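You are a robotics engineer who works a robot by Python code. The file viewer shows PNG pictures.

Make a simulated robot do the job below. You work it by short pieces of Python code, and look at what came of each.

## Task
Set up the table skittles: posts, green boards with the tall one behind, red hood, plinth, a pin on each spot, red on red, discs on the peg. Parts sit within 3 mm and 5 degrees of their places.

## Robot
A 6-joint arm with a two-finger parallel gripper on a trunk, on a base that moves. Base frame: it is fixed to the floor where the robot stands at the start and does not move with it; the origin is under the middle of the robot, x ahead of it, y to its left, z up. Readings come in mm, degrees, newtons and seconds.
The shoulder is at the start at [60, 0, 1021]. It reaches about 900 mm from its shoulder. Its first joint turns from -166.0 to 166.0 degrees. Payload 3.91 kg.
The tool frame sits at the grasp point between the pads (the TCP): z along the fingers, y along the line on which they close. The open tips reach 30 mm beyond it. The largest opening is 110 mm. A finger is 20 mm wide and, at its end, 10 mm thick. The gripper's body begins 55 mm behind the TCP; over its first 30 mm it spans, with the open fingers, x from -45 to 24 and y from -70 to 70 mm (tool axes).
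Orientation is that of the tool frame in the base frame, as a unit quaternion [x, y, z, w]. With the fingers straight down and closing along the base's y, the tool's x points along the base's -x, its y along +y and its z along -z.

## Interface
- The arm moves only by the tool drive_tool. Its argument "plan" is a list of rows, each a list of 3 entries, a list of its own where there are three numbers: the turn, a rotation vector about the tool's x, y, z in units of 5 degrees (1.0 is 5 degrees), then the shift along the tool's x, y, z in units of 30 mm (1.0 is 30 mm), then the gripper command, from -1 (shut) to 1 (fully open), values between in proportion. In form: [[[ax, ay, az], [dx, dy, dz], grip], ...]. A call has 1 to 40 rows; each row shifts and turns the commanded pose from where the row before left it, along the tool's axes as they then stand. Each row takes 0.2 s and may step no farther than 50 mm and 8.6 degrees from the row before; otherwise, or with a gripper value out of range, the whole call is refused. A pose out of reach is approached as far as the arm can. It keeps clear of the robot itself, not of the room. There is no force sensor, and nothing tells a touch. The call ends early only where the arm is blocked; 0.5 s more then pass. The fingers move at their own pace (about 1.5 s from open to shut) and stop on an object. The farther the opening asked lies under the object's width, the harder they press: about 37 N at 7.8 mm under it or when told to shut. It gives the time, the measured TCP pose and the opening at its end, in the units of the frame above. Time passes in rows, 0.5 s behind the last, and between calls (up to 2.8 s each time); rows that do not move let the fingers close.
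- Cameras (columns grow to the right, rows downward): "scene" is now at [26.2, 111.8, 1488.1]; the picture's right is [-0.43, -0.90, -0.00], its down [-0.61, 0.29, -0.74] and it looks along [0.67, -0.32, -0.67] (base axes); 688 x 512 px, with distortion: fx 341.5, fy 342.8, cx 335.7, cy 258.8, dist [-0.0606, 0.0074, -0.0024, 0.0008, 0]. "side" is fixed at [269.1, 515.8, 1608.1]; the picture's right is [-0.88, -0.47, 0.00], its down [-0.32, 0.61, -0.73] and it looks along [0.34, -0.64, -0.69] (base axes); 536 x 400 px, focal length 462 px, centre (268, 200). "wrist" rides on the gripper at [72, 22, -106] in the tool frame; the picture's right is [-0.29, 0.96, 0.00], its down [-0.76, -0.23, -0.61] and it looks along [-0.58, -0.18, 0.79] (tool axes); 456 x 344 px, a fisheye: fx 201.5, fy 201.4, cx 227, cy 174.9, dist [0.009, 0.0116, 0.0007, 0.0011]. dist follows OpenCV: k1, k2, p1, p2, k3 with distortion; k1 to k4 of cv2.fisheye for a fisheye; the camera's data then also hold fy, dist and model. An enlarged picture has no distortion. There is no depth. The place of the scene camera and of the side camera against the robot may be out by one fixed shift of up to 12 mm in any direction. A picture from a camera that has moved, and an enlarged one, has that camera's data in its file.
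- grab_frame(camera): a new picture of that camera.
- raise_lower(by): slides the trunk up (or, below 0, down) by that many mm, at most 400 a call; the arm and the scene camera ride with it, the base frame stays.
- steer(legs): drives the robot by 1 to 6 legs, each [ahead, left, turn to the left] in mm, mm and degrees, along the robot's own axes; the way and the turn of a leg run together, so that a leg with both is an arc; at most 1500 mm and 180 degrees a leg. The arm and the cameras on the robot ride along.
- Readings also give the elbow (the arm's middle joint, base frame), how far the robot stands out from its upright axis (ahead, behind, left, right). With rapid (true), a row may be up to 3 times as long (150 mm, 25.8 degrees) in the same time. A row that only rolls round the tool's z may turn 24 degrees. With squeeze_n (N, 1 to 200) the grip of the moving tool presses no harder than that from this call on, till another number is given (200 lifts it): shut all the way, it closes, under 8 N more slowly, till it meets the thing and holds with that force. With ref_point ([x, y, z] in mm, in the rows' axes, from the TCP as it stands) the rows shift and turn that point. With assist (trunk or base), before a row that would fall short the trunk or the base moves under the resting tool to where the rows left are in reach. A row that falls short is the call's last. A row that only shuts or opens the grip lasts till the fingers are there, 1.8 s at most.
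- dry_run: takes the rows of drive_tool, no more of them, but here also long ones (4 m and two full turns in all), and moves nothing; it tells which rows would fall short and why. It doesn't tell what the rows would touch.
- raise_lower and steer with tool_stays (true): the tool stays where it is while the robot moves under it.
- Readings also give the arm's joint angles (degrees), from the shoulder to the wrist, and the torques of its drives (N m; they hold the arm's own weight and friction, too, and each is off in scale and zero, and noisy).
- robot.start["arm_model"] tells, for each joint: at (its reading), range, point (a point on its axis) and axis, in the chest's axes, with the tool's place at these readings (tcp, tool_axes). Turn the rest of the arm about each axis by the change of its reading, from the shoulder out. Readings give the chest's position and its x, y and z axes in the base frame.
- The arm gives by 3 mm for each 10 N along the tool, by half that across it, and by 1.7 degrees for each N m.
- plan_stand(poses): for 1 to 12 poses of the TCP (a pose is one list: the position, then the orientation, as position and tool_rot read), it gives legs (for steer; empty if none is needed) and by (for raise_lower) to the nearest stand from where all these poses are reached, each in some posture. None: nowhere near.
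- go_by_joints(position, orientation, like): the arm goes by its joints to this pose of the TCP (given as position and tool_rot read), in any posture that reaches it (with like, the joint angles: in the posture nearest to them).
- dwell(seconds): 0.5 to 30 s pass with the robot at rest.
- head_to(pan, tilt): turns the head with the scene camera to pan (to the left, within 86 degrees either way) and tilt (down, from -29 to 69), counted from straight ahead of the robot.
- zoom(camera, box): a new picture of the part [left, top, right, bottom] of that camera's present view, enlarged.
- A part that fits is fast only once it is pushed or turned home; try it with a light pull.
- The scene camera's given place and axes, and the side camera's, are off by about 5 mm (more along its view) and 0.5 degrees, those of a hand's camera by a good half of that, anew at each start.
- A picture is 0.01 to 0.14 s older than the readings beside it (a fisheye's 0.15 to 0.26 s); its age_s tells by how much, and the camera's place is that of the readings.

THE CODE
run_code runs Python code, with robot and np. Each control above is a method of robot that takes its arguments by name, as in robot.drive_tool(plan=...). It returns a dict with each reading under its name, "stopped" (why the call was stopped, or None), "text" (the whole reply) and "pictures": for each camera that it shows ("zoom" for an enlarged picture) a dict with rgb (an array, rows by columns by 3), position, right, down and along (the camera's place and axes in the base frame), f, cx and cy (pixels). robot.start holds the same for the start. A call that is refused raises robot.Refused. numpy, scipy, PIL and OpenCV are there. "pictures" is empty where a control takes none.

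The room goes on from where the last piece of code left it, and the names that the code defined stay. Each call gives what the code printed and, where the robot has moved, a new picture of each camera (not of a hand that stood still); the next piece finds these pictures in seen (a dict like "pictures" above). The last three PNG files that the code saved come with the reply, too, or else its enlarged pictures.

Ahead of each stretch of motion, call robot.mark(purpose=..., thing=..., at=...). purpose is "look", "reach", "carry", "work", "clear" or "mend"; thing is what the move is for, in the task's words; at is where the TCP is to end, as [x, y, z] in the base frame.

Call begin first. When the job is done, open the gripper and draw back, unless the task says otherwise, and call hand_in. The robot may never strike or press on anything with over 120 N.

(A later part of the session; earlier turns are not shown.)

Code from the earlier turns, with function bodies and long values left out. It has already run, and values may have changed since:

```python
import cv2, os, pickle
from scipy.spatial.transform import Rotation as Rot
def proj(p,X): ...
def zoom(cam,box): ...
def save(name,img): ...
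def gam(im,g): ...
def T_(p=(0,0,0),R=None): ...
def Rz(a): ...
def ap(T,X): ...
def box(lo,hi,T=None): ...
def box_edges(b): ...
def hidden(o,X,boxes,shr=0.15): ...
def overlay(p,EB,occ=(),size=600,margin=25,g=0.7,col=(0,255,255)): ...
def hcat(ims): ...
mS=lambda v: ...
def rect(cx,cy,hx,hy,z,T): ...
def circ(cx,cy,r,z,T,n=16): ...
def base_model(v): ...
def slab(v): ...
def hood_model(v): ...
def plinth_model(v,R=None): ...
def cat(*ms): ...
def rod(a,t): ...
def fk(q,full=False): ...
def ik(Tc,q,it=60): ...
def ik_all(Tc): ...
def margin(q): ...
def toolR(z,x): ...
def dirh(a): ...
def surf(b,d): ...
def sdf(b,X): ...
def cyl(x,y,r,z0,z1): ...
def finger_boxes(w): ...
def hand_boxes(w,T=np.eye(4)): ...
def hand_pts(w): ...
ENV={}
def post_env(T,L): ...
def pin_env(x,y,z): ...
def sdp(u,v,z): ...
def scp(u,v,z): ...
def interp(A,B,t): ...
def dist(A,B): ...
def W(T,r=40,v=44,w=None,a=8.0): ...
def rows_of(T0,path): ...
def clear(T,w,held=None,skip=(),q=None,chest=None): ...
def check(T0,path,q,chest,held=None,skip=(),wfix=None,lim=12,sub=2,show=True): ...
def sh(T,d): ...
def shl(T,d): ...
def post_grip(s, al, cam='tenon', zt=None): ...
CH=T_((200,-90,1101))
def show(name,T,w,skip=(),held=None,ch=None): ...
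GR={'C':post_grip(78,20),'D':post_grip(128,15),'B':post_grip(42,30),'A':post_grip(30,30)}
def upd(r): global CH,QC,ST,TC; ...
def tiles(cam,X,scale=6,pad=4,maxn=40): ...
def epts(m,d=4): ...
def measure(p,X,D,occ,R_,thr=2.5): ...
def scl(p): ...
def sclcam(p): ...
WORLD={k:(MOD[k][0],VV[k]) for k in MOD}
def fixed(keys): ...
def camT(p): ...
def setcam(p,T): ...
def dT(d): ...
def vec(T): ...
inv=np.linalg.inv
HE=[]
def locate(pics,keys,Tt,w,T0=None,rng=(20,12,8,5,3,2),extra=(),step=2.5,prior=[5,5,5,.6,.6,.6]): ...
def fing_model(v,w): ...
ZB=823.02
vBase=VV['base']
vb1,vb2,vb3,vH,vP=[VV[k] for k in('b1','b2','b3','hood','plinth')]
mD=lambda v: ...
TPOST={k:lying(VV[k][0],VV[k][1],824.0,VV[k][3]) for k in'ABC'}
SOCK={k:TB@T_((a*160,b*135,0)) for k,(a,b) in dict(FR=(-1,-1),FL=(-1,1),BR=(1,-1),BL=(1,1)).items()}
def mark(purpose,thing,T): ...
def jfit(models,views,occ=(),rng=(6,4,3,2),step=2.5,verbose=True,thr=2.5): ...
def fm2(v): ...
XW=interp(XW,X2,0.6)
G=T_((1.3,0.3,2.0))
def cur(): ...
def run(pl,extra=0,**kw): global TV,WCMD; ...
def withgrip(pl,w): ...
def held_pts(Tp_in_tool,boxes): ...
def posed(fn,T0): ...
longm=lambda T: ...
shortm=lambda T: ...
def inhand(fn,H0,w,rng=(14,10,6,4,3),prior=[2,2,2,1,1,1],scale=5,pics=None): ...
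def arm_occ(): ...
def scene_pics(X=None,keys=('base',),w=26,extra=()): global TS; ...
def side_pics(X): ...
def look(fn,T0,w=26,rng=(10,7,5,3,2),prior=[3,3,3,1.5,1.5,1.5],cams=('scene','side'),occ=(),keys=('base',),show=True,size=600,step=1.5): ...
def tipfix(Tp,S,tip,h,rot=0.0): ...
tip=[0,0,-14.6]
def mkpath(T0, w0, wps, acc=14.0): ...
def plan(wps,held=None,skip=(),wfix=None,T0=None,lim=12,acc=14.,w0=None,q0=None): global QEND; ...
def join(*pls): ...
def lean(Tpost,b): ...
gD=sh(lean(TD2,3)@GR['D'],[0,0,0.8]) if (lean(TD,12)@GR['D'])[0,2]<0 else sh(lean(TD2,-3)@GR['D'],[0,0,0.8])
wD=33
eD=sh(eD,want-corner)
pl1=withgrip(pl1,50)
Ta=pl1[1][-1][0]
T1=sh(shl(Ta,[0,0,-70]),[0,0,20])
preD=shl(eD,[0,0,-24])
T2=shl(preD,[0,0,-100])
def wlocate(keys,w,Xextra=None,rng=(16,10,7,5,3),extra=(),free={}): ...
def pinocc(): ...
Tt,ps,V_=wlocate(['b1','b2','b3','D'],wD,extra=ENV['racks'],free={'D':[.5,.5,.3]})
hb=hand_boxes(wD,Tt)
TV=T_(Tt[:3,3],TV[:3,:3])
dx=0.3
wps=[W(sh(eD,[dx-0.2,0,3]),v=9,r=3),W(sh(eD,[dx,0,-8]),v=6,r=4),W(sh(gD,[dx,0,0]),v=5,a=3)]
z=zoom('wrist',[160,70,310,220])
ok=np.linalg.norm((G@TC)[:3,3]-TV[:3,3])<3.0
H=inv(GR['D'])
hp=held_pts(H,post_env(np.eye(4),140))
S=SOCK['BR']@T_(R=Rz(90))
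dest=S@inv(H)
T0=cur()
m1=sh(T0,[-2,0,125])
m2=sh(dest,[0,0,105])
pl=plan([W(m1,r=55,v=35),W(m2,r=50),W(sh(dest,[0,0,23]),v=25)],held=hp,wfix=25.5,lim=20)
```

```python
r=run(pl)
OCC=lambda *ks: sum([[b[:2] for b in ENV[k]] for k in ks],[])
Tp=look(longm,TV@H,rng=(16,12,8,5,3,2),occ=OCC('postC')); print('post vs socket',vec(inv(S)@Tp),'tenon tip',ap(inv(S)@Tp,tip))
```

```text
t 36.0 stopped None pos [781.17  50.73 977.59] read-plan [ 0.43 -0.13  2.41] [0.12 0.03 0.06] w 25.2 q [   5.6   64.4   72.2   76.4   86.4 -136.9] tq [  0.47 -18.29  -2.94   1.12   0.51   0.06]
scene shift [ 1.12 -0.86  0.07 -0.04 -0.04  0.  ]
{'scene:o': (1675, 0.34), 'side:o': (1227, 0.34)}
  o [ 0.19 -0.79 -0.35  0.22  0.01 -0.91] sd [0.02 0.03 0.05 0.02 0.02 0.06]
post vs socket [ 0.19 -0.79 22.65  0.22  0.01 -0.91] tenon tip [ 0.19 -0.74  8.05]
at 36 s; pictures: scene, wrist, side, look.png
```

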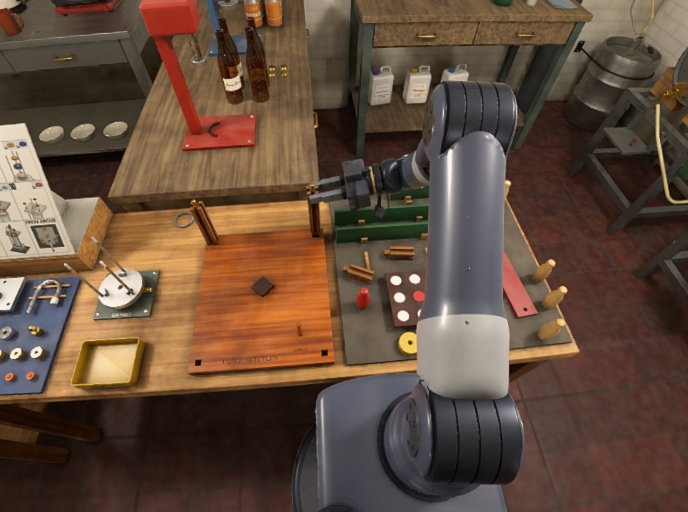

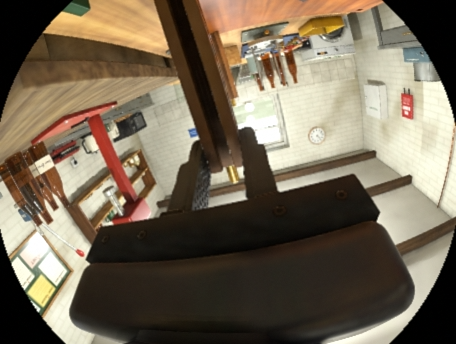

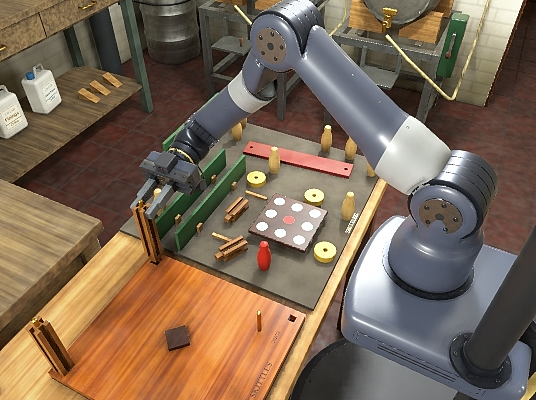

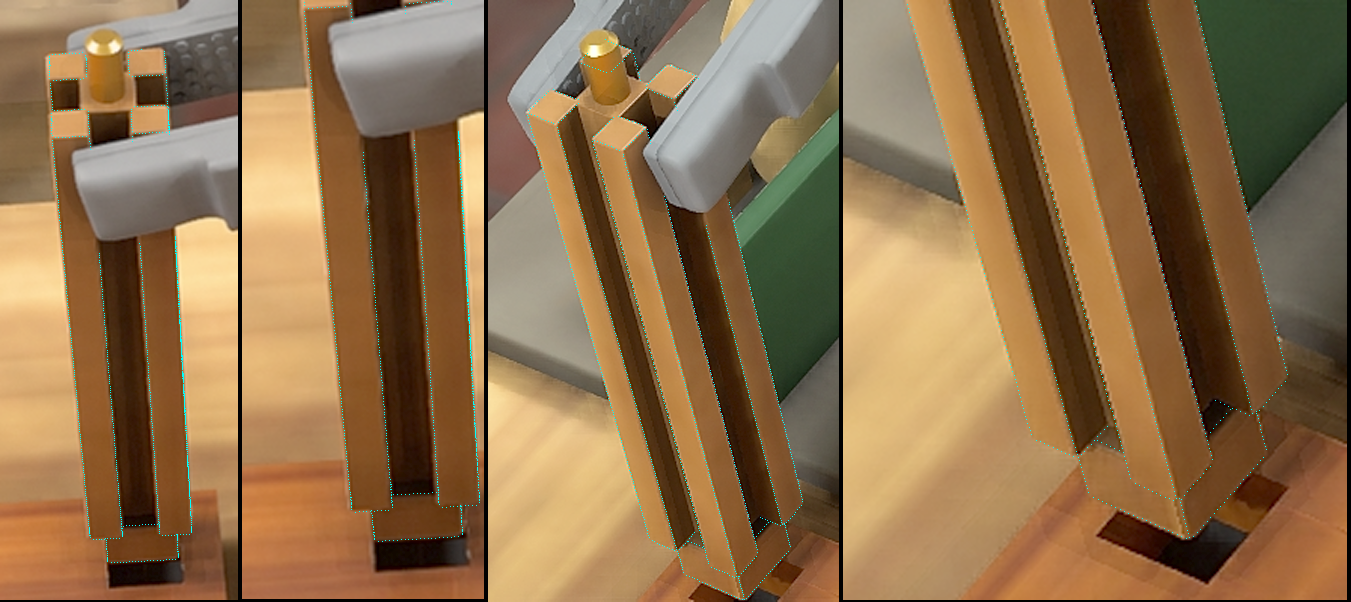

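```python
def enter(fn,S,tip,Tp,h1,h2,w=26,occ=(),rot=0.6,**kw):
    global H
    H=inv(TV)@Tp
    r=run(plan([W(tipfix(Tp,S,tip,h1,rot),v=4,r=1),W(tipfix(Tp,S,tip,h2,rot),v=4)],wfix=w,lim=0))
    Tp=look(fn,TV@H,w=w,rng=(10,7,4,3,2),occ=OCC('base')+list(occ),size=450,**kw); e=vec(inv(S)@Tp); print('vs seat',e,'tip',ap(inv(S)@Tp,tip)); return Tp,e
Tp,e=enter(longm,S,tip,Tp,18,10,occ=OCC('postC'))
if e[2]<12.5:
    r=run(plan([W(tipfix(Tp,S,tip,-1.0,rot=0.6),v=5)],wfix=26,lim=0))
    Tp=look(longm,S@T_((0,0,0.2)),rng=(6,4,3,2),occ=OCC('base','postC'),size=450); print('seated',vec(inv(S)@Tp))
```

```text
rows 5 ikerr 0.01 margin 28 maxstep [0. 1. 0. 0. 0. 0.] min|J6| 86 q_end [   6.   66.   71.   76.   86. -138.] 
  near: {}
t 37.3 stopped None pos [780.31  50.48 964.94] read-plan [0.29 0.62 1.96] [-0.08  0.28  0.13] w 25.2 q [   5.6   66.1   71.3   76.    86.6 -137.8] tq [ -0.31 -18.23  -3.34   1.03   0.6    0.1 ]
scene shift [ 0.29  0.27  0.11  0.01 -0.02  0.02]
{'scene:o': (1198, 0.41), 'side:o': (1176, 0.22)}
  o [-0.12  0.17  0.33  0.12  0.03  0.52] sd [0.03 0.04 0.05 0.02 0.02 0.08]
vs seat [-0.12  0.15 10.33  0.21  0.04  0.16] tip [-0.13  0.2  -4.27]
rows 4 ikerr 0.02 margin 28 maxstep [0. 1. 0. 0. 0. 1.] min|J6| 86 q_end [   6.   68.   71.   76.   86. -139.] 
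  near: {}
t 38.5 stopped None pos [780.15  50.55 953.6 ] read-plan [-0.05  0.95  3.3 ] [-0.1   0.15  0.02] w 25.2 q [   5.5   67.3   71.    76.1   86.2 -138.9] tq [ -1.03 -16.47  -2.29   0.46   0.53   0.15]
scene shift [ 0.35 -0.11 -0.16 -0.   -0.01 -0.  ]
{'scene:o': (1385, 0.37), 'side:o': (1158, 0.24)}
  o [ 0.18 -0.14 -0.24 -0.05  0.23  0.08] sd [0.03 0.04 0.05 0.03 0.02 0.08]
seated [ 0.18 -0.14 -0.04 -0.05  0.23  0.08]
at 38 s; pictures: scene, wrist, side, look.png
```

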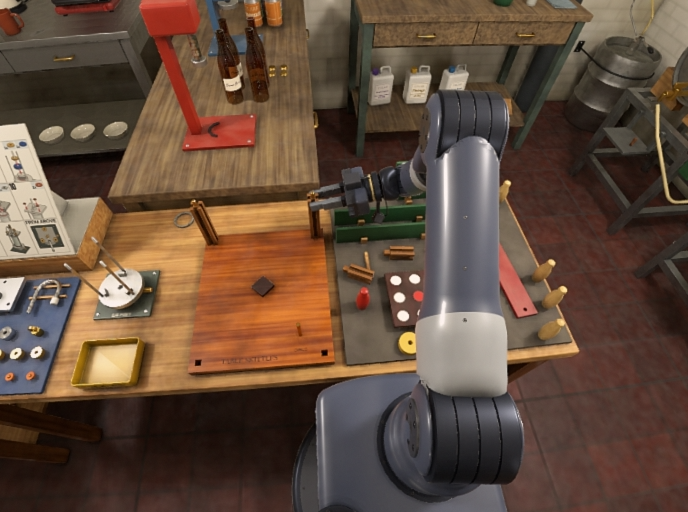

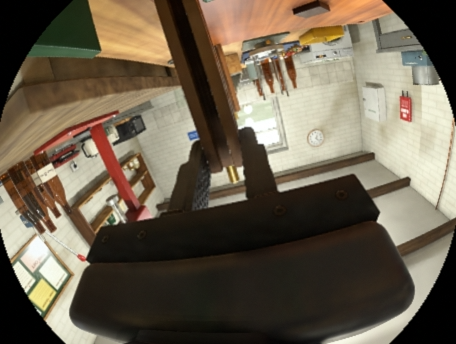

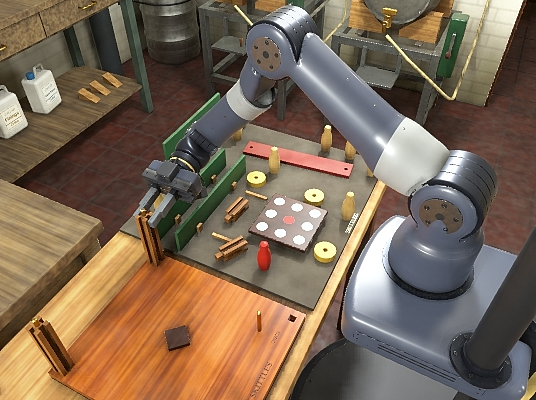

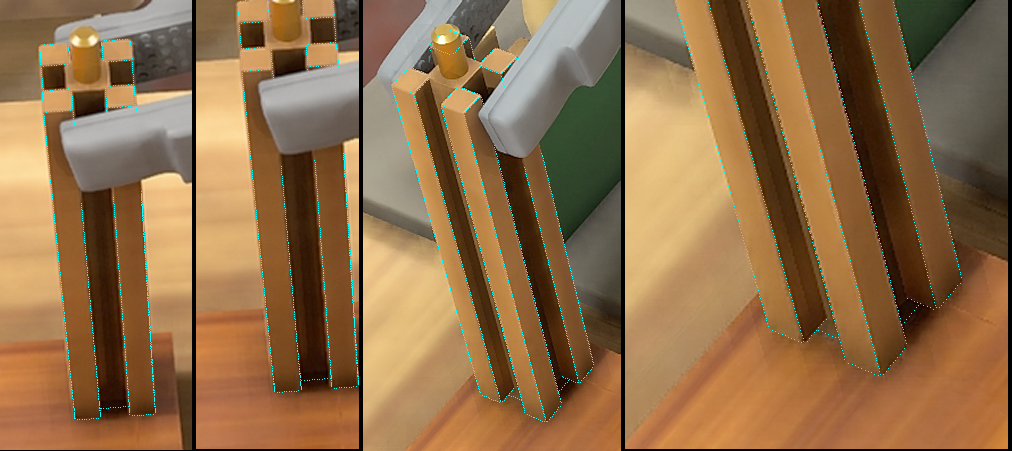

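```python
ENV['postD']=post_env(SOCK['BR'],140)
ENV['other']=[box([955,60,700],[2000,900,900]),box([560,440,800],[700,600,850]),box([540,480,800],[720,640,1000]),box([420,430,800],[540,600,835])]
CHV=G@CH
GR['B']=post_grip(40,30,'top'); show('pickB',TPOST['B']@GR['B'],40,skip=['postB'],ch=CHV)
for s_,al,zt in((24,30,None),(28,30,None),(20,30,None),(38,30,27),(40,25,27)):
    g=post_grip(s_,al,'top',zt); show('pickA %s %s %s'%(s_,al,zt),TPOST['A']@g,36,skip=['postA'],ch=CHV)
for s_ in('FL','FR'):
    for h in(0,90,-90): show('place %s h=%d'%(s_,h),SOCK[s_]@T_(R=Rz(h))@GR['B'],26,ch=CHV)
```

```text
pickB [ 706. -167.  845.] [([21.0, 59.0, 86.0, 38.0, 51.0, -136.0], 36), ([21.0, 59.0, 86.0, -142.0, -51.0, 44.0], 22)] {('fing', 'table'): 8.5, ('fing', 'mat'): 2.8}
pickA 24 30 None [649. -40. 845.] [([6.0, 52.0, 110.0, 78.0, 29.0, -144.0], 28), ([6.0, 52.0, 110.0, -102.0, -29.0, 36.0], 42)] {('fing', 'table'): 8.5, ('fing', 'mat'): 2.8, ('fing', 'battens'): 3.2, ('body', 'pinR'): 11.4}
pickA 28 30 None [647. -44. 845.] [([6.0, 52.0, 111.0, 78.0, 29.0, -144.0], 28), ([6.0, 52.0, 111.0, -102.0, -29.0, 36.0], 41)] {('fing', 'table'): 8.5, ('fing', 'mat'): 2.8, ('fing', 'battens'): 1.0}
pickA 20 30 None [650. -36. 845.] [([5.0, 52.0, 110.0, 78.0, 29.0, -143.0], 29), ([5.0, 52.0, 110.0, -102.0, -29.0, 37.0], 42)] {('fing', 'table'): 8.5, ('fing', 'mat'): 2.8, ('fing', 'battens'): 6.5, ('body', 'pinR'): 10.2}
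pickA 38 30 27 [642. -54. 847.] [([8.0, 51.0, 111.0, 76.0, 29.0, -145.0], 27), ([8.0, 51.0, 111.0, -104.0, -29.0, 35.0], 41)] {('fing', 'table'): 10.7, ('fing', 'mat'): 5.0, ('fing', 'battens'): -2.2}
pickA 40 25 27 [642. -54. 848.] [([5.0, 50.0, 111.0, 68.0, 26.0, -134.0], 38), ([5.0, 50.0, 111.0, -112.0, -26.0, 46.0], 41)] {('fing', 'table'): 11.3, ('fing', 'mat'): 5.6, ('fing', 'battens'): -1.0}
place FL h=0 [431. 331. 875.] [([-92.0, 63.0, 92.0, -77.0, 63.0, -28.0], 52), ([-92.0, 63.0, 92.0, 103.0, -63.0, 152.0], 20)] {}
place FL h=90 [453. 311. 875.] [([-50.0, 59.0, 115.0, 136.0, 56.0, 5.0], 28), ([-50.0, 59.0, 115.0, -44.0, -56.0, -175.0], -3)] {}
place FL h=-90 [451. 353. 875.] [([-74.0, 88.0, 27.0, -18.0, 123.0, -19.0], -8), ([-74.0, 88.0, 27.0, 162.0, -123.0, 161.0], -8)] {}
place FR h=0 [439.  61. 875.] [([-91.0, 68.0, 137.0, -104.0, 63.0, 28.0], 15), ([-91.0, 68.0, 137.0, 76.0, -63.0, -152.0], 15)] {}
place FR h=90 [461.  41. 875.] [([10.0, 62.0, 130.0, 85.0, 58.0, -15.0], 22), ([10.0, 62.0, 130.0, -95.0, -58.0, 165.0], 7)] {}
place FR h=-90 [460.  83. 875.] [([-62.0, 62.0, 96.0, -26.0, 80.0, -11.0], 35), ([-62.0, 62.0, 96.0, 154.0, -80.0, 169.0], 3)] {}
at 38 s; pictures: none, as the robot has not moved
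```

```python
def resync(k=0.6):
    TV[:3,3]+=k*((G@TC)[:3,3]-TV[:3,3])
def grip(w,**kw): return run((TV.copy(),[(TV.copy(),w)]),**kw)
mark('clear','long post',shl(TV,[0,0,-50])); r=grip(42); resync()
gB=sh(TPOST['B']@GR['B'],[0,0,0.5]); mark('reach','short post',gB)
pl=plan([W(sh(shl(TV,[0,0,-60]),[0,0,8]),r=30,v=30),W(shl(gB,[0,0,-100]),r=55),W(gB,v=22)],lim=15); r=run(withgrip(pl,0))
```

```text
t 39.0 stopped None pos [780.15  50.55 953.6 ] read-plan [0.75 1.45 2.  ] [-0.15  0.2  -0.04] w 42.2 q [   5.5   67.4   71.    76.2   86.1 -138.9] tq [ -0.02 -17.52  -3.32   1.08   0.6    0.08]
rows 14 ikerr 0.01 margin 25 maxstep [3. 3. 3. 6. 6. 1.] min|J6| 51 q_end [  21.   59.   86.   38.   51. -136.] 
  near: {('fing', 'postD'): (7.2, 0), ('cam', 'b1'): (7.4, 0), ('fing', 'postB'): (8.0, 11), ('fing', 'table'): (9.0, 13), ('fing', 'mat'): (3.3, 13), ('cam', 'pin4'): (14.0, 13)}
t 42.9 stopped None pos [ 705.82 -166.78  845.73] read-plan [ 1.78 -1.12  0.07] [0.12 0.03 0.05] w 25.5 q [  21.5   59.1   85.8   37.7   51.7 -135.5] tq [ -0.21 -16.11  -2.85   0.51   0.26   0.01]
at 43 s; pictures: scene, wrist, side
```

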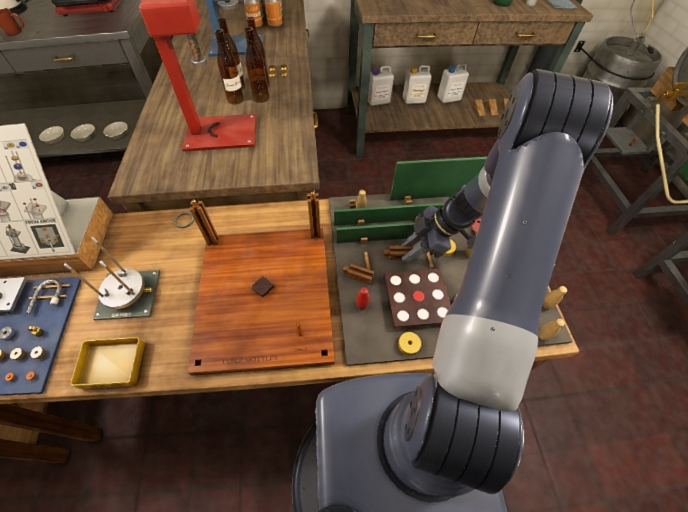

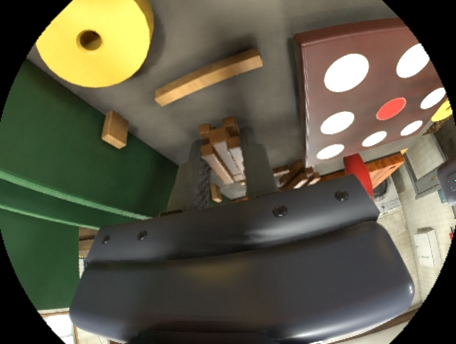

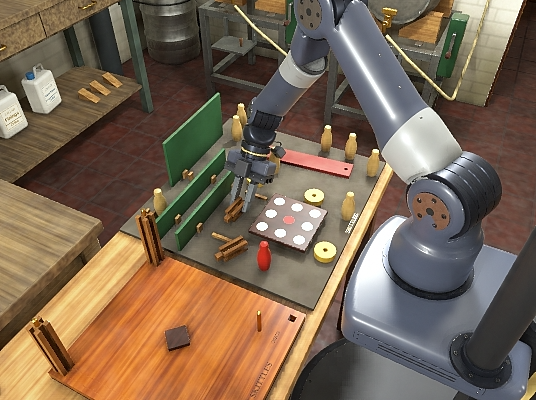

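```python
def qof(T,near=None):
    c=[q for q in ik_all(inv(G@CH)@T)]
    near=QC if near is None else near
    return min(c,key=lambda q:np.abs(q-near).sum()+(1000 if q[4]<0 else 0))
def via(Ta,Tb,t,pos=None,qa=None):
    qa=qof(Ta) if qa is None else qa; qb=qof(Tb,qa); T=G@CH@fk(qa*(1-t)+qb*t)
    T[:3,3]=Ta[:3,3]*(1-t)+Tb[:3,3]*t if pos is None else pos; return T
WORLD['plinth']=(plinth_model,vP)
Tt,ps,_=wlocate(['plinth','b1'],25.5,extra=OCC('postB','racks'))
ENV.pop('postB',None); H=inv(T_(Tt[:3,3],TV[:3,:3]))@TPOST['B']; H[1,3]=0; hp=held_pts(H,post_env(np.eye(4),60)); TV[:3,3]=Tt[:3,3]
S=SOCK['FR']@T_(R=Rz(90)); dest=S@inv(H); T0=cur(); m1=sh(T0,[-10,0,110]); m2=sh(dest,[0,0,95])
mark('carry','short post',dest)
pl=plan([W(m1,r=80),W(via(m1,m2,.5),r=100),W(m2,r=45),W(sh(dest,[0,0,23]),v=25)],held=hp,wfix=25.5,lim=25)
```

```text
{'w:b1': (337, 0.6), 'w:plinth': (1971, 0.66)}
  cam w [-1.8  -0.69 -0.5  -0.05  0.44 -0.26] sd [0.04 0.04 0.02 0.02 0.01 0.01]
tool by wrist cam - plan [ 0.51 -0.89 -0.47] [ 0.09 -0.11  0.49]
rows 29 ikerr 0.03 margin 17 maxstep [1. 7. 2. 5. 4. 8.] min|J6| 52 q_end [ 11.  57. 133.  83.  58. -11.] 
  near: {('fing', 'table'): (11.9, 0), ('fing', 'mat'): (6.2, 0), ('body', 'b1'): (21.6, 0), ('cam', 'pin4'): (14.8, 0), ('held', 'table'): (8.8, 0), ('held', 'mat'): (3.1, 0), ('held', 'pinR'): (23.9, 18), ('held', 'base'): (8.0, 28)}
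at 43 s; pictures: 312_zoom.png, 313_zoom.png, 314_zoom.png
```

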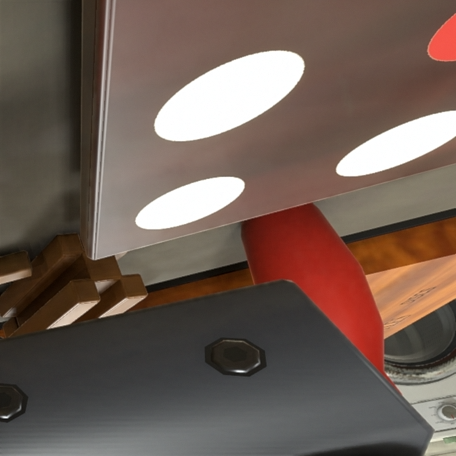

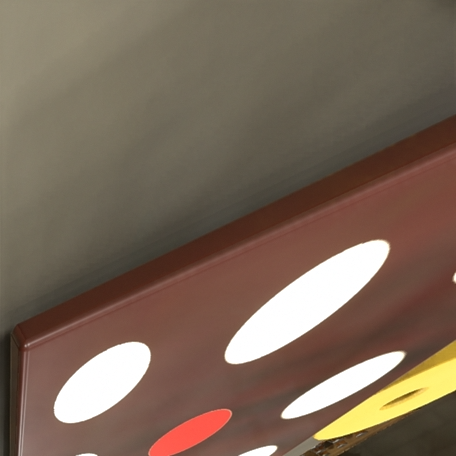

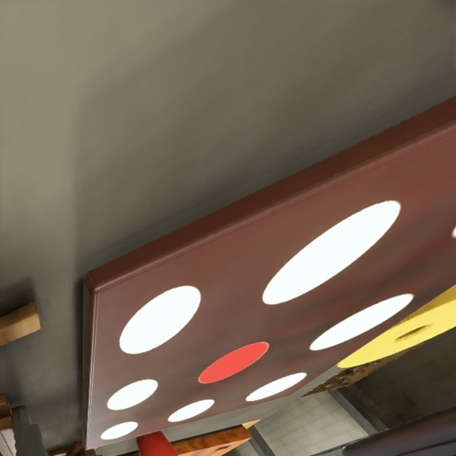

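```python
r=run(pl); tip=[0,0,-14.8]
Tp=look(shortm,TV@H,rng=(16,12,8,5,3,2),occ=OCC('postC','postD'),size=500); print('post vs socket',vec(inv(S)@Tp),'tenon tip',ap(inv(S)@Tp,tip))
Tt,ps,_=wlocate(['base'],25.5,extra=OCC('postC','postD')+shortm(Tp)[1])
Hw,psw=inhand(shortm,inv(Tt)@Tp,25.5,rng=(12,8,6,4,3),prior=[1,1,1,.5,.5,.5]); print('by wrist',vec(inv(S)@Tt@Hw))
z=setcam(zoom('wrist',[150,60,310,220]),Tt@XW); save('a.png',overlay(z,cat(shortm(Tp),base_model(vBase)),hand_boxes(25,Tt),size=800))
```

```text
t 49.0 stopped None pos [461.33  40.72 899.13] read-plan [-2.43  1.58  2.47] [ 0.27 -0.06 -0.1 ] w 25.0 q [ 10.6  56.2 133.   83.   58.7 -10.6] tq [  0.24 -11.04   2.89  -0.22   0.62   0.07]
scene shift [-0.31  0.57 -0.49  0.02  0.02 -0.01]
{'scene:o': (230, 0.48), 'side:o': (355, 0.35)}
  o [ 1.03  1.29  1.42 -0.19 -0.25  0.15] sd [0.07 0.05 0.09 0.06 0.08 0.11]
post vs socket [ 1.03  1.29 24.42 -0.19 -0.25  0.15] tenon tip [1.1  1.24 9.62]
{'w:base': (1207, 0.38)}
  cam w [ 9.93 -1.56 -3.66  0.73 -1.34 -1.54] sd [0.24 0.15 0.22 0.03 0.03 0.03]
tool by wrist cam - plan [7.86 0.57 2.79] [1.27 0.55 1.67]
{'w:h': (194, 1.05)}
  h [ 0.2  -0.36 -0.77 -0.09 -0.78  1.5 ] sd [0.16 0.1  0.32 0.09 0.13 0.13]
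by wrist [ 1.24  0.93 23.65 -0.29 -1.03  1.65]
at 49 s; pictures: scene, wrist, side, look.png, a.png
```

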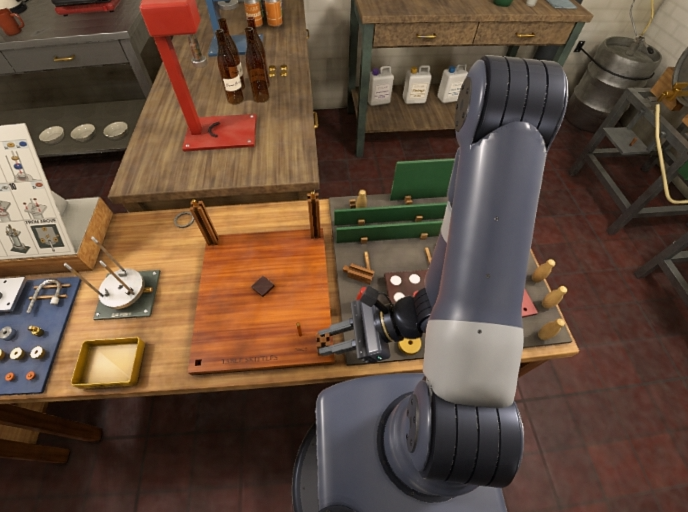

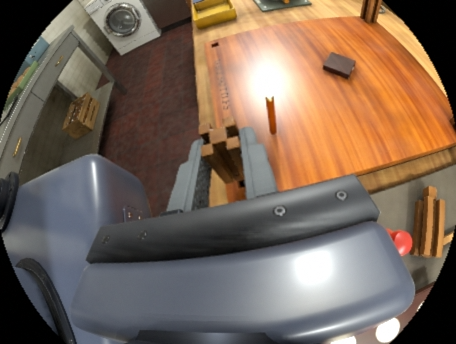

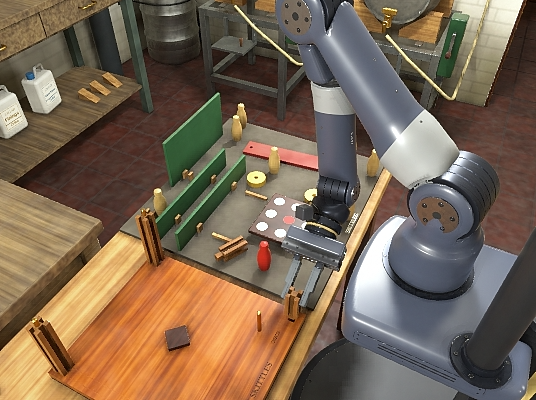

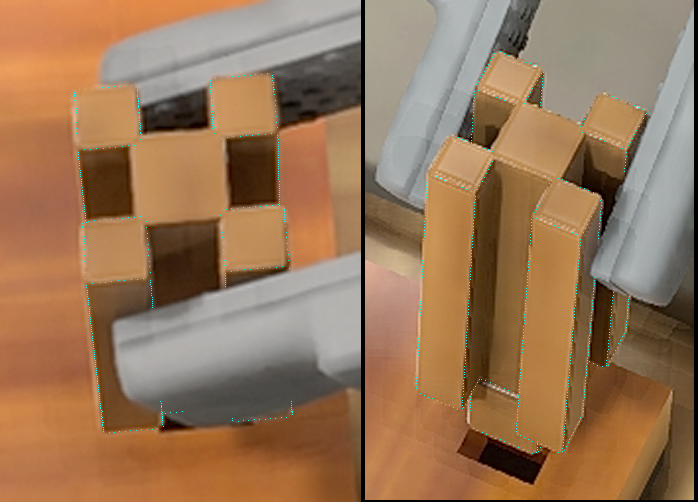

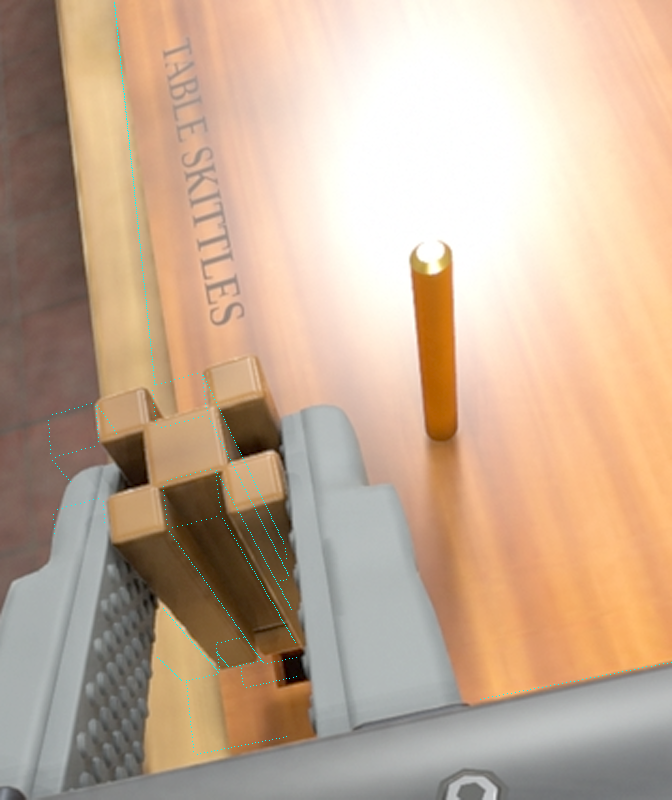

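```python
HE.pop()
def wlocate(keys,w,T0=None,rng=(8,6,4,3),extra=(),free={},scale=4.5):
    Tg=T_((G@TC)[:3,3]*.6+TV[:3,3]*.4,TV[:3,:3]) if T0 is None else T0
    X=epts(cat(*[WORLD[k][0](WORLD[k][1]) for k in keys]),6); o=ap(Tg,XW[:3,3]); X=X[~hidden(o,X,hand_boxes(w,Tg))]
    ps=tiles('wrist',X,scale=scale); T0=Tg@XW
    ms=fixed(keys)
    for k,pr in free.items(): ms[k]=(ms[k][0],ms[k][1],pr)
    V_,d=jfit(ms,{'w':([setcam(p,T0) for p in ps],[1.5,1.5,1.5,.4,.4,.4],hand_boxes(w,Tg))},pinocc()+list(extra),rng=rng,step=2.5)
    Tc=T0@dT(d['w']); Tt=Tc@inv(XW); HE.append((camT(ps[0]),TC.copy(),Tc)); print('tool by wrist cam - plan',Tt[:3,3]-TV[:3,3],np.degrees(Rot.from_matrix(Tt[:3,:3]@TV[:3,:3].T).as_rotvec()))
    return Tt,[setcam(p,Tc) for p in ps],V_
def peg_model(v):
    T=T_((v[0],v[1],ZB)); return circ(0,0,v[2],0,T,12)+circ(0,0,v[2],v[3],T,12),[box([-2.8,-2.8,0],[2.8,2.8,v[3]+1],T)]
Tt,ps,_=wlocate(['base'],25.5,T0=Tp@inv(H),rng=(10,8,6,4,3),extra=OCC('postC','postD','peg')+shortm(Tp)[1])
Hw,psw=inhand(shortm,inv(Tt)@Tp,25.5,rng=(10,8,6,4,3),prior=[1,1,1,.5,.5,.5]); print('by wrist',vec(inv(S)@Tt@Hw),'in hand',vec(inv(H)@Hw))
z=setcam(zoom('wrist',[150,60,310,220]),Tt@XW); save('a.png',overlay(z,cat(shortm(Tp),base_model(vBase)),hand_boxes(25,Tt),size=800))
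```

```text
{'w:base': (1228, 0.42)}
  cam w [ 0.31  2.5   2.98  1.44 -0.21 -0.22] sd [0.14 0.14 0.23 0.03 0.03 0.02]
tool by wrist cam - plan [-2.01  2.52 -0.91] [ 1.72 -0.24  0.05]
{'w:h': (219, 0.56)}
  h [ 3.24  0.22 -2.67 -0.25 -1.38 -0.73] sd [0.1  0.07 0.18 0.06 0.08 0.1 ]
by wrist [ 4.28  1.5  21.76 -0.44 -1.63 -0.58] in hand [ 0.09 -0.17 -1.   -0.15  0.08 -0.63]
at 49 s; pictures: a.png
```

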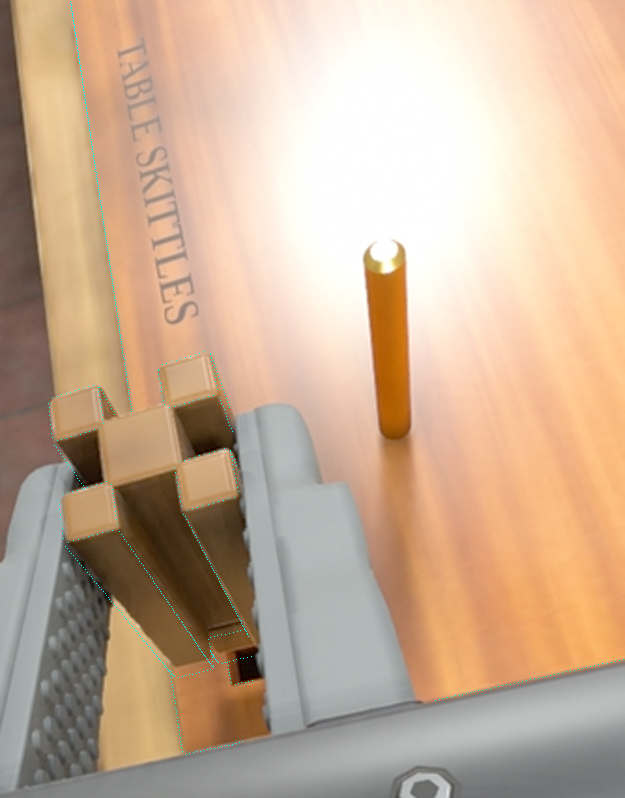

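```python
HE.pop()
Tp,e=enter(shortm,S,tip,Tp,18.5,10,occ=OCC('postC','postD'),rot=0.3)
if e[2]<12.5:
    r=run(plan([W(tipfix(Tp,S,tip,-1.0,rot=0.5),v=5)],wfix=26,lim=0))
    Tp=look(shortm,S@T_((0,0,0.2)),rng=(6,4,3,2),occ=OCC('base','postC','postD'),size=450); print('seated',vec(inv(S)@Tp))
```

```text
rows 6 ikerr 0.02 margin 19 maxstep [0. 1. 1. 0. 0. 1.] min|J6| 58 q_end [ 11.  60. 131.  84.  58. -13.] 
  near: {}
t 50.5 stopped None pos [462.65  39.75 884.73] read-plan [-2.15  0.85  2.57] [0.28 0.09 0.06] w 25.0 q [ 10.7  59.5 131.5  83.9  58.4 -12.6] tq [ -0.32 -10.98   2.23  -0.02   0.64  -0.1 ]
scene shift [-0.14  0.21 -0.17  0.01  0.01 -0.01]
{'scene:o': (232, 0.56), 'side:o': (345, 0.33)}
  o [ 0.03 -0.35  0.24  0.01 -0.02  0.02] sd [0.07 0.05 0.09 0.06 0.08 0.11]
vs seat [-0.02 -0.31 10.24 -0.13 -0.2   0.12] tip [ 0.03 -0.34 -4.56]
rows 4 ikerr 0.03 margin 20 maxstep [0. 1. 1. 0. 0. 1.] min|J6| 58 q_end [ 11.  63. 130.  85.  58. -15.] 
  near: {}
t 51.5 stopped None pos [462.35  39.82 873.53] read-plan [-1.95  0.98  3.77] [0.38 0.25 0.07] w 25.0 q [ 10.6  61.9 130.6  84.7  58.2 -14. ] tq [ -0.39 -10.55   1.7    0.1    0.14  -0.02]
scene shift [ 0.26 -0.13  0.05 -0.   -0.01  0.02]
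{'scene:o': (227, 0.56), 'side:o': (340, 0.38)}
  o [-0.06 -0.18 -0.13  0.13 -0.03  0.07] sd [0.08 0.05 0.1  0.07 0.09 0.12]
seated [-0.06 -0.18  0.07  0.13 -0.03  0.07]
at 52 s; pictures: scene, wrist, side, look.png
```

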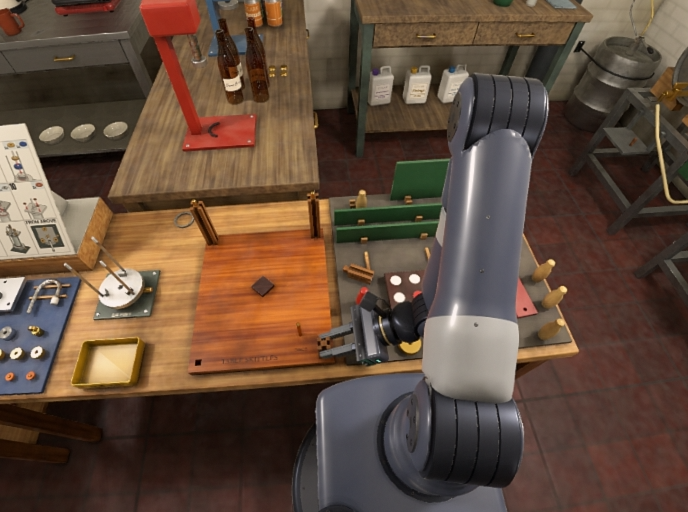

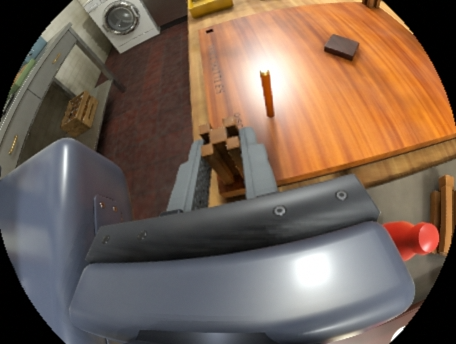

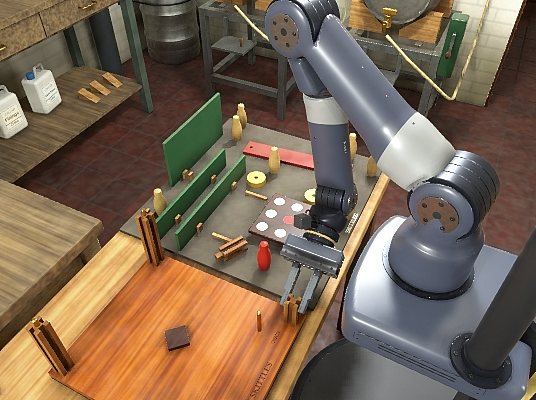

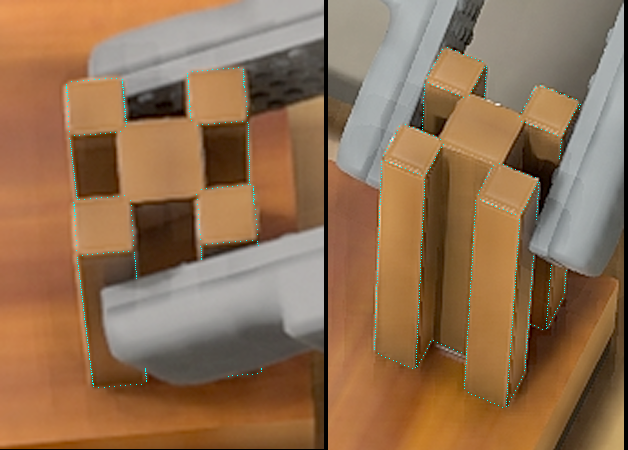

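```python
ENV['postB']=post_env(SOCK['FR'],60)
GR['A']=post_grip(23,30,'tenon'); gA=sh(TPOST['A']@GR['A'],[0,0,0.5]); show('pickA',gA,37,skip=['postA'],ch=G@CH)
S=SOCK['FL']@T_(R=Rz(0)); dest=S@GR['A']; show('placeA',dest,26,ch=G@CH)
T1=sh(shl(TV,[0,0,-55]),[0,0,25])
pl=plan([W(T1,r=30,v=30),W(shl(gA,[0,0,-110]),r=55,w=37),W(gA,v=22)],lim=20,w0=42)
m1=sh(gA,[0,0,110]); m2=sh(dest,[0,0,100])
pl2=plan([W(m1,r=80),W(via(m1,m2,.5,qa=QEND),r=100),W(m2,r=45),W(sh(dest,[0,0,23]),v=25)],T0=gA,q0=QEND,held=held_pts(inv(GR['A']),post_env(np.eye(4),60)),wfix=25.5,lim=25,skip=['postA'])
full=pl[1]+pl2[1]; print(robot.dry_run(plan=rows_of(TV,full[1::2]+[full[-1],(dest,0)]))['text'])
```

```text
pickA [649. -39. 846.] [([6.0, 52.0, 111.0, 78.0, 29.0, 37.0], 41), ([6.0, 52.0, 111.0, -102.0, -29.0, -143.0], 29)] {('fing', 'table'): 9.0, ('fing', 'mat'): 3.3, ('fing', 'battens'): 4.0, ('body', 'pinR'): 11.4}
placeA [431. 331. 858.] [([-92.0, 66.0, 91.0, -77.0, 63.0, 154.0], 18), ([-92.0, 66.0, 91.0, 103.0, -63.0, -26.0], 52)] {('fing', 'base'): 11.2}
rows 13 ikerr 0.04 margin 20 maxstep [ 5.  7.  4.  8.  6. 11.] min|J6| 29 q_end [  6.  52. 111.  78.  29.  36.] 
  near: {('fing', 'postB'): (7.0, 0), ('fing', 'pinR'): (15.6, 5), ('fing', 'postA'): (5.5, 10), ('fing', 'battens'): (4.0, 11), ('fing', 'mat'): (3.3, 12), ('fing', 'table'): (9.0, 12), ('body', 'pinR'): (11.4, 12)}
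rows 27 ikerr 0.03 margin 21 maxstep [ 6.  7.  3. 14.  4. 14.] min|J6| 29 q_end [-92.  62.  93. -76.  63. 151.] 
  near: {('fing', 'table'): (12.4, 0), ('fing', 'mat'): (6.7, 0), ('fing', 'battens'): (8.1, 0), ('body', 'pinR'): (14.0, 0), ('held', 'table'): (9.4, 0), ('held', 'mat'): (3.7, 0), ('held', 'plinth'): (24.3, 0), ('held', 'battens'): (4.5, 0), ('held', 'base'): (8.0, 26)}
every row is in reach
at 52 s; pictures: scene, wrist, side
```

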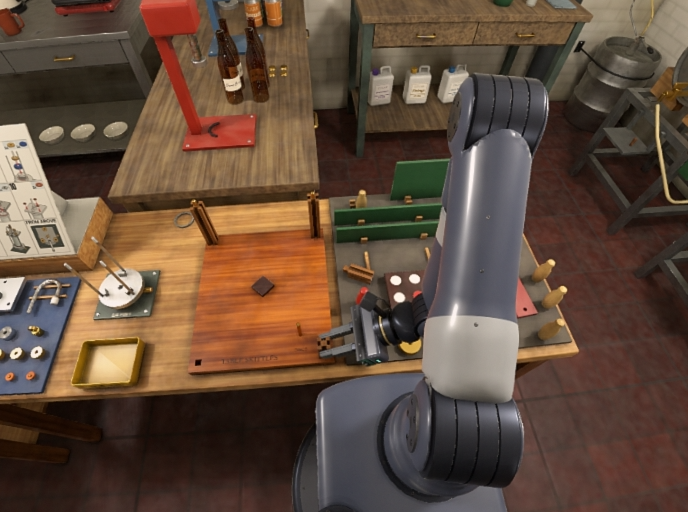

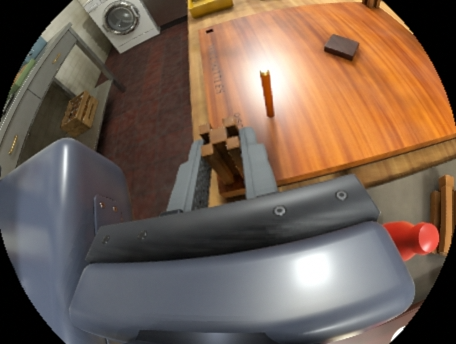

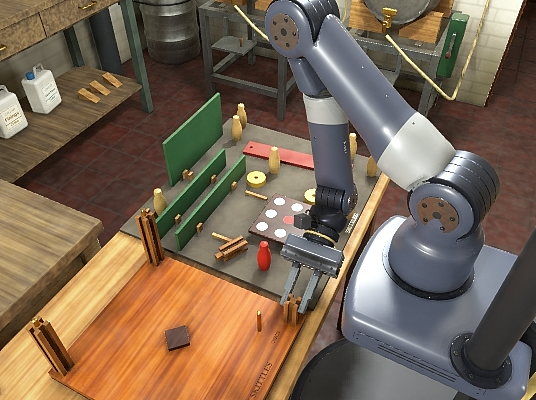

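```python
mark('clear','short post',T1); r=grip(42)
mark('reach','short post',gA)
T1=sh(shl(TV,[0,0,-55]),[0,0,45])
pl=plan([W(T1,r=35,v=30),W(sh(shl(gA,[0,0,-115]),[0,0,5]),r=45,w=37),W(gA,v=20)],lim=22); r=run(withgrip(pl,0))
Tt,ps,_=wlocate(['b1','b2','base'],25.5,extra=OCC('postA','racks','postD'))
save('a.png',overlay(setcam(zoom('wrist',[150,40,310,220]),Tt@XW),shortm(TPOST['A']),hand_boxes(25,Tt),size=500))
```

```text
t 52.3 stopped None pos [462.35  39.82 873.53] read-plan [-0.25  2.08  1.17] [-0.14  0.31  0.11] w 41.9 q [ 10.2  61.8 130.5  85.   57.8 -13.8] tq [  0.   -11.48   2.72  -0.46   0.71  -0.04]
rows 15 ikerr 0.04 margin 20 maxstep [ 4.  7.  4.  7.  5. 11.] min|J6| 29 q_end [  6.  52. 111.  78.  29.  36.] 
  near: {('fing', 'postB'): (7.0, 0), ('fing', 'postA'): (5.5, 12), ('fing', 'battens'): (4.0, 14), ('fing', 'mat'): (3.3, 14), ('fing', 'table'): (9.0, 14), ('body', 'pinR'): (11.4, 14)}
t 56.4 stopped None pos [648.99 -39.04 845.73] read-plan [-2.69  1.84  2.77] [ 0.28  0.13 -0.07] w 25.1 q [  5.5  51.1 110.9  77.2  29.   37.2] tq [ -0.03 -13.35  -1.3    0.19   0.31  -0.02]
{'w:base': (942, 0.18), 'w:b1': (773, 0.29), 'w:b2': (541, 0.56)}
  cam w [ 0.07  0.11 -0.56  0.13  0.07 -0.32] sd [0.03 0.04 0.03 0.01 0.01 0.01]
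tool by wrist cam - plan [-1.23  1.13  2.17] [ 0.12 -0.13  0.31]
at 56 s; pictures: scene, wrist, side, a.png
```

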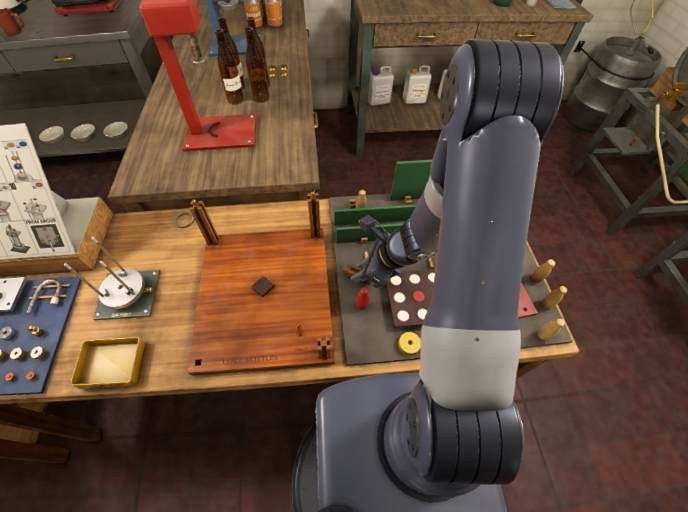

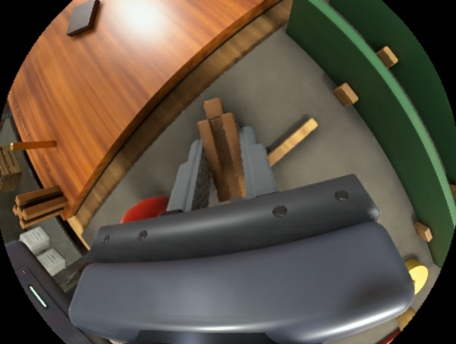

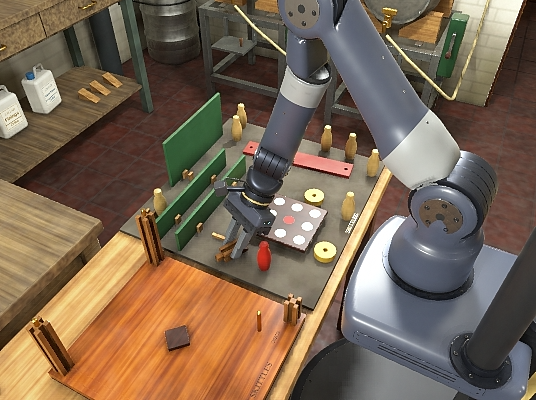

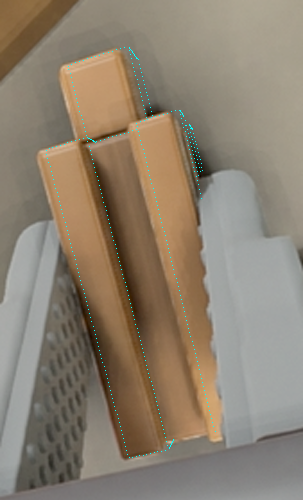

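```python
TV[:3,3]=Tt[:3,3]; ENV.pop('postA',None); H=inv(TV)@TPOST['A']; H[1,3]=0; hp=held_pts(H,post_env(np.eye(4),60))
dest=S@inv(H); m1=sh(TV,[5,0,120]); m2=sh(dest,[0,0,110]); mark('carry','short post',dest)
pl=plan([W(m1,r=70),W(via(m1,m2,.5),r=100),W(m2,r=50),W(sh(dest,[0,0,23]),v=25)],held=hp,wfix=25.5,lim=25); r=run(pl)
Tp=look(shortm,TV@H,rng=(16,12,8,5,3,2),occ=OCC('postC','postD'),size=500,cams=('scene',),prior=[2,2,.7,.3,.3,.5]); print('post vs socket',vec(inv(S)@Tp),'tenon tip',ap(inv(S)@Tp,tip))
uv=proj(setcam(seen['wrist'],TV@XW),ap(Tp,[0,0,5]))[0]; print(uv)
z=zoom('wrist',[uv[0]-55,uv[1]-55,uv[0]+55,uv[1]+55]); save('a.png',cv2.resize(gam(z['rgb'],.6),None,fx=1.7,fy=1.7))
```

```text
rows 27 ikerr 0.03 margin 21 maxstep [ 6.  7.  2. 12.  4. 13.] min|J6| 29 q_end [-92.  62.  93. -76.  63. 151.] 
  near: {('fing', 'table'): (14.5, 0), ('fing', 'mat'): (8.8, 0), ('fing', 'battens'): (9.9, 0), ('body', 'pinR'): (14.3, 0), ('held', 'table'): (8.8, 0), ('held', 'mat'): (3.1, 0), ('held', 'plinth'): (24.9, 0), ('held', 'battens'): (5.8, 0), ('held', 'base'): (8.0, 26)}
t 62.3 stopped None pos [428.09 331.06 880.78] read-plan [-2.09  0.44  1.02] [0.19 0.1  0.12] w 25.1 q [-92.1  61.7  93.2 -76.2  63.  151.9] tq [  0.44 -15.98  -1.45  -0.65   0.59  -0.03]
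scene shift [-0.78  0.55  0.22 -0.   -0.04 -0.03]
{}
  o [0. 0. 0. 0. 0. 0.] sd [2.  2.  0.7 0.3 0.3 0.5]
post vs socket [ 0.  0. 23.  0. -0.  0.] tenon tip [0.  0.  8.2]
[219.36 125.37]
at 62 s; pictures: scene, wrist, side, look.png, a.png
```

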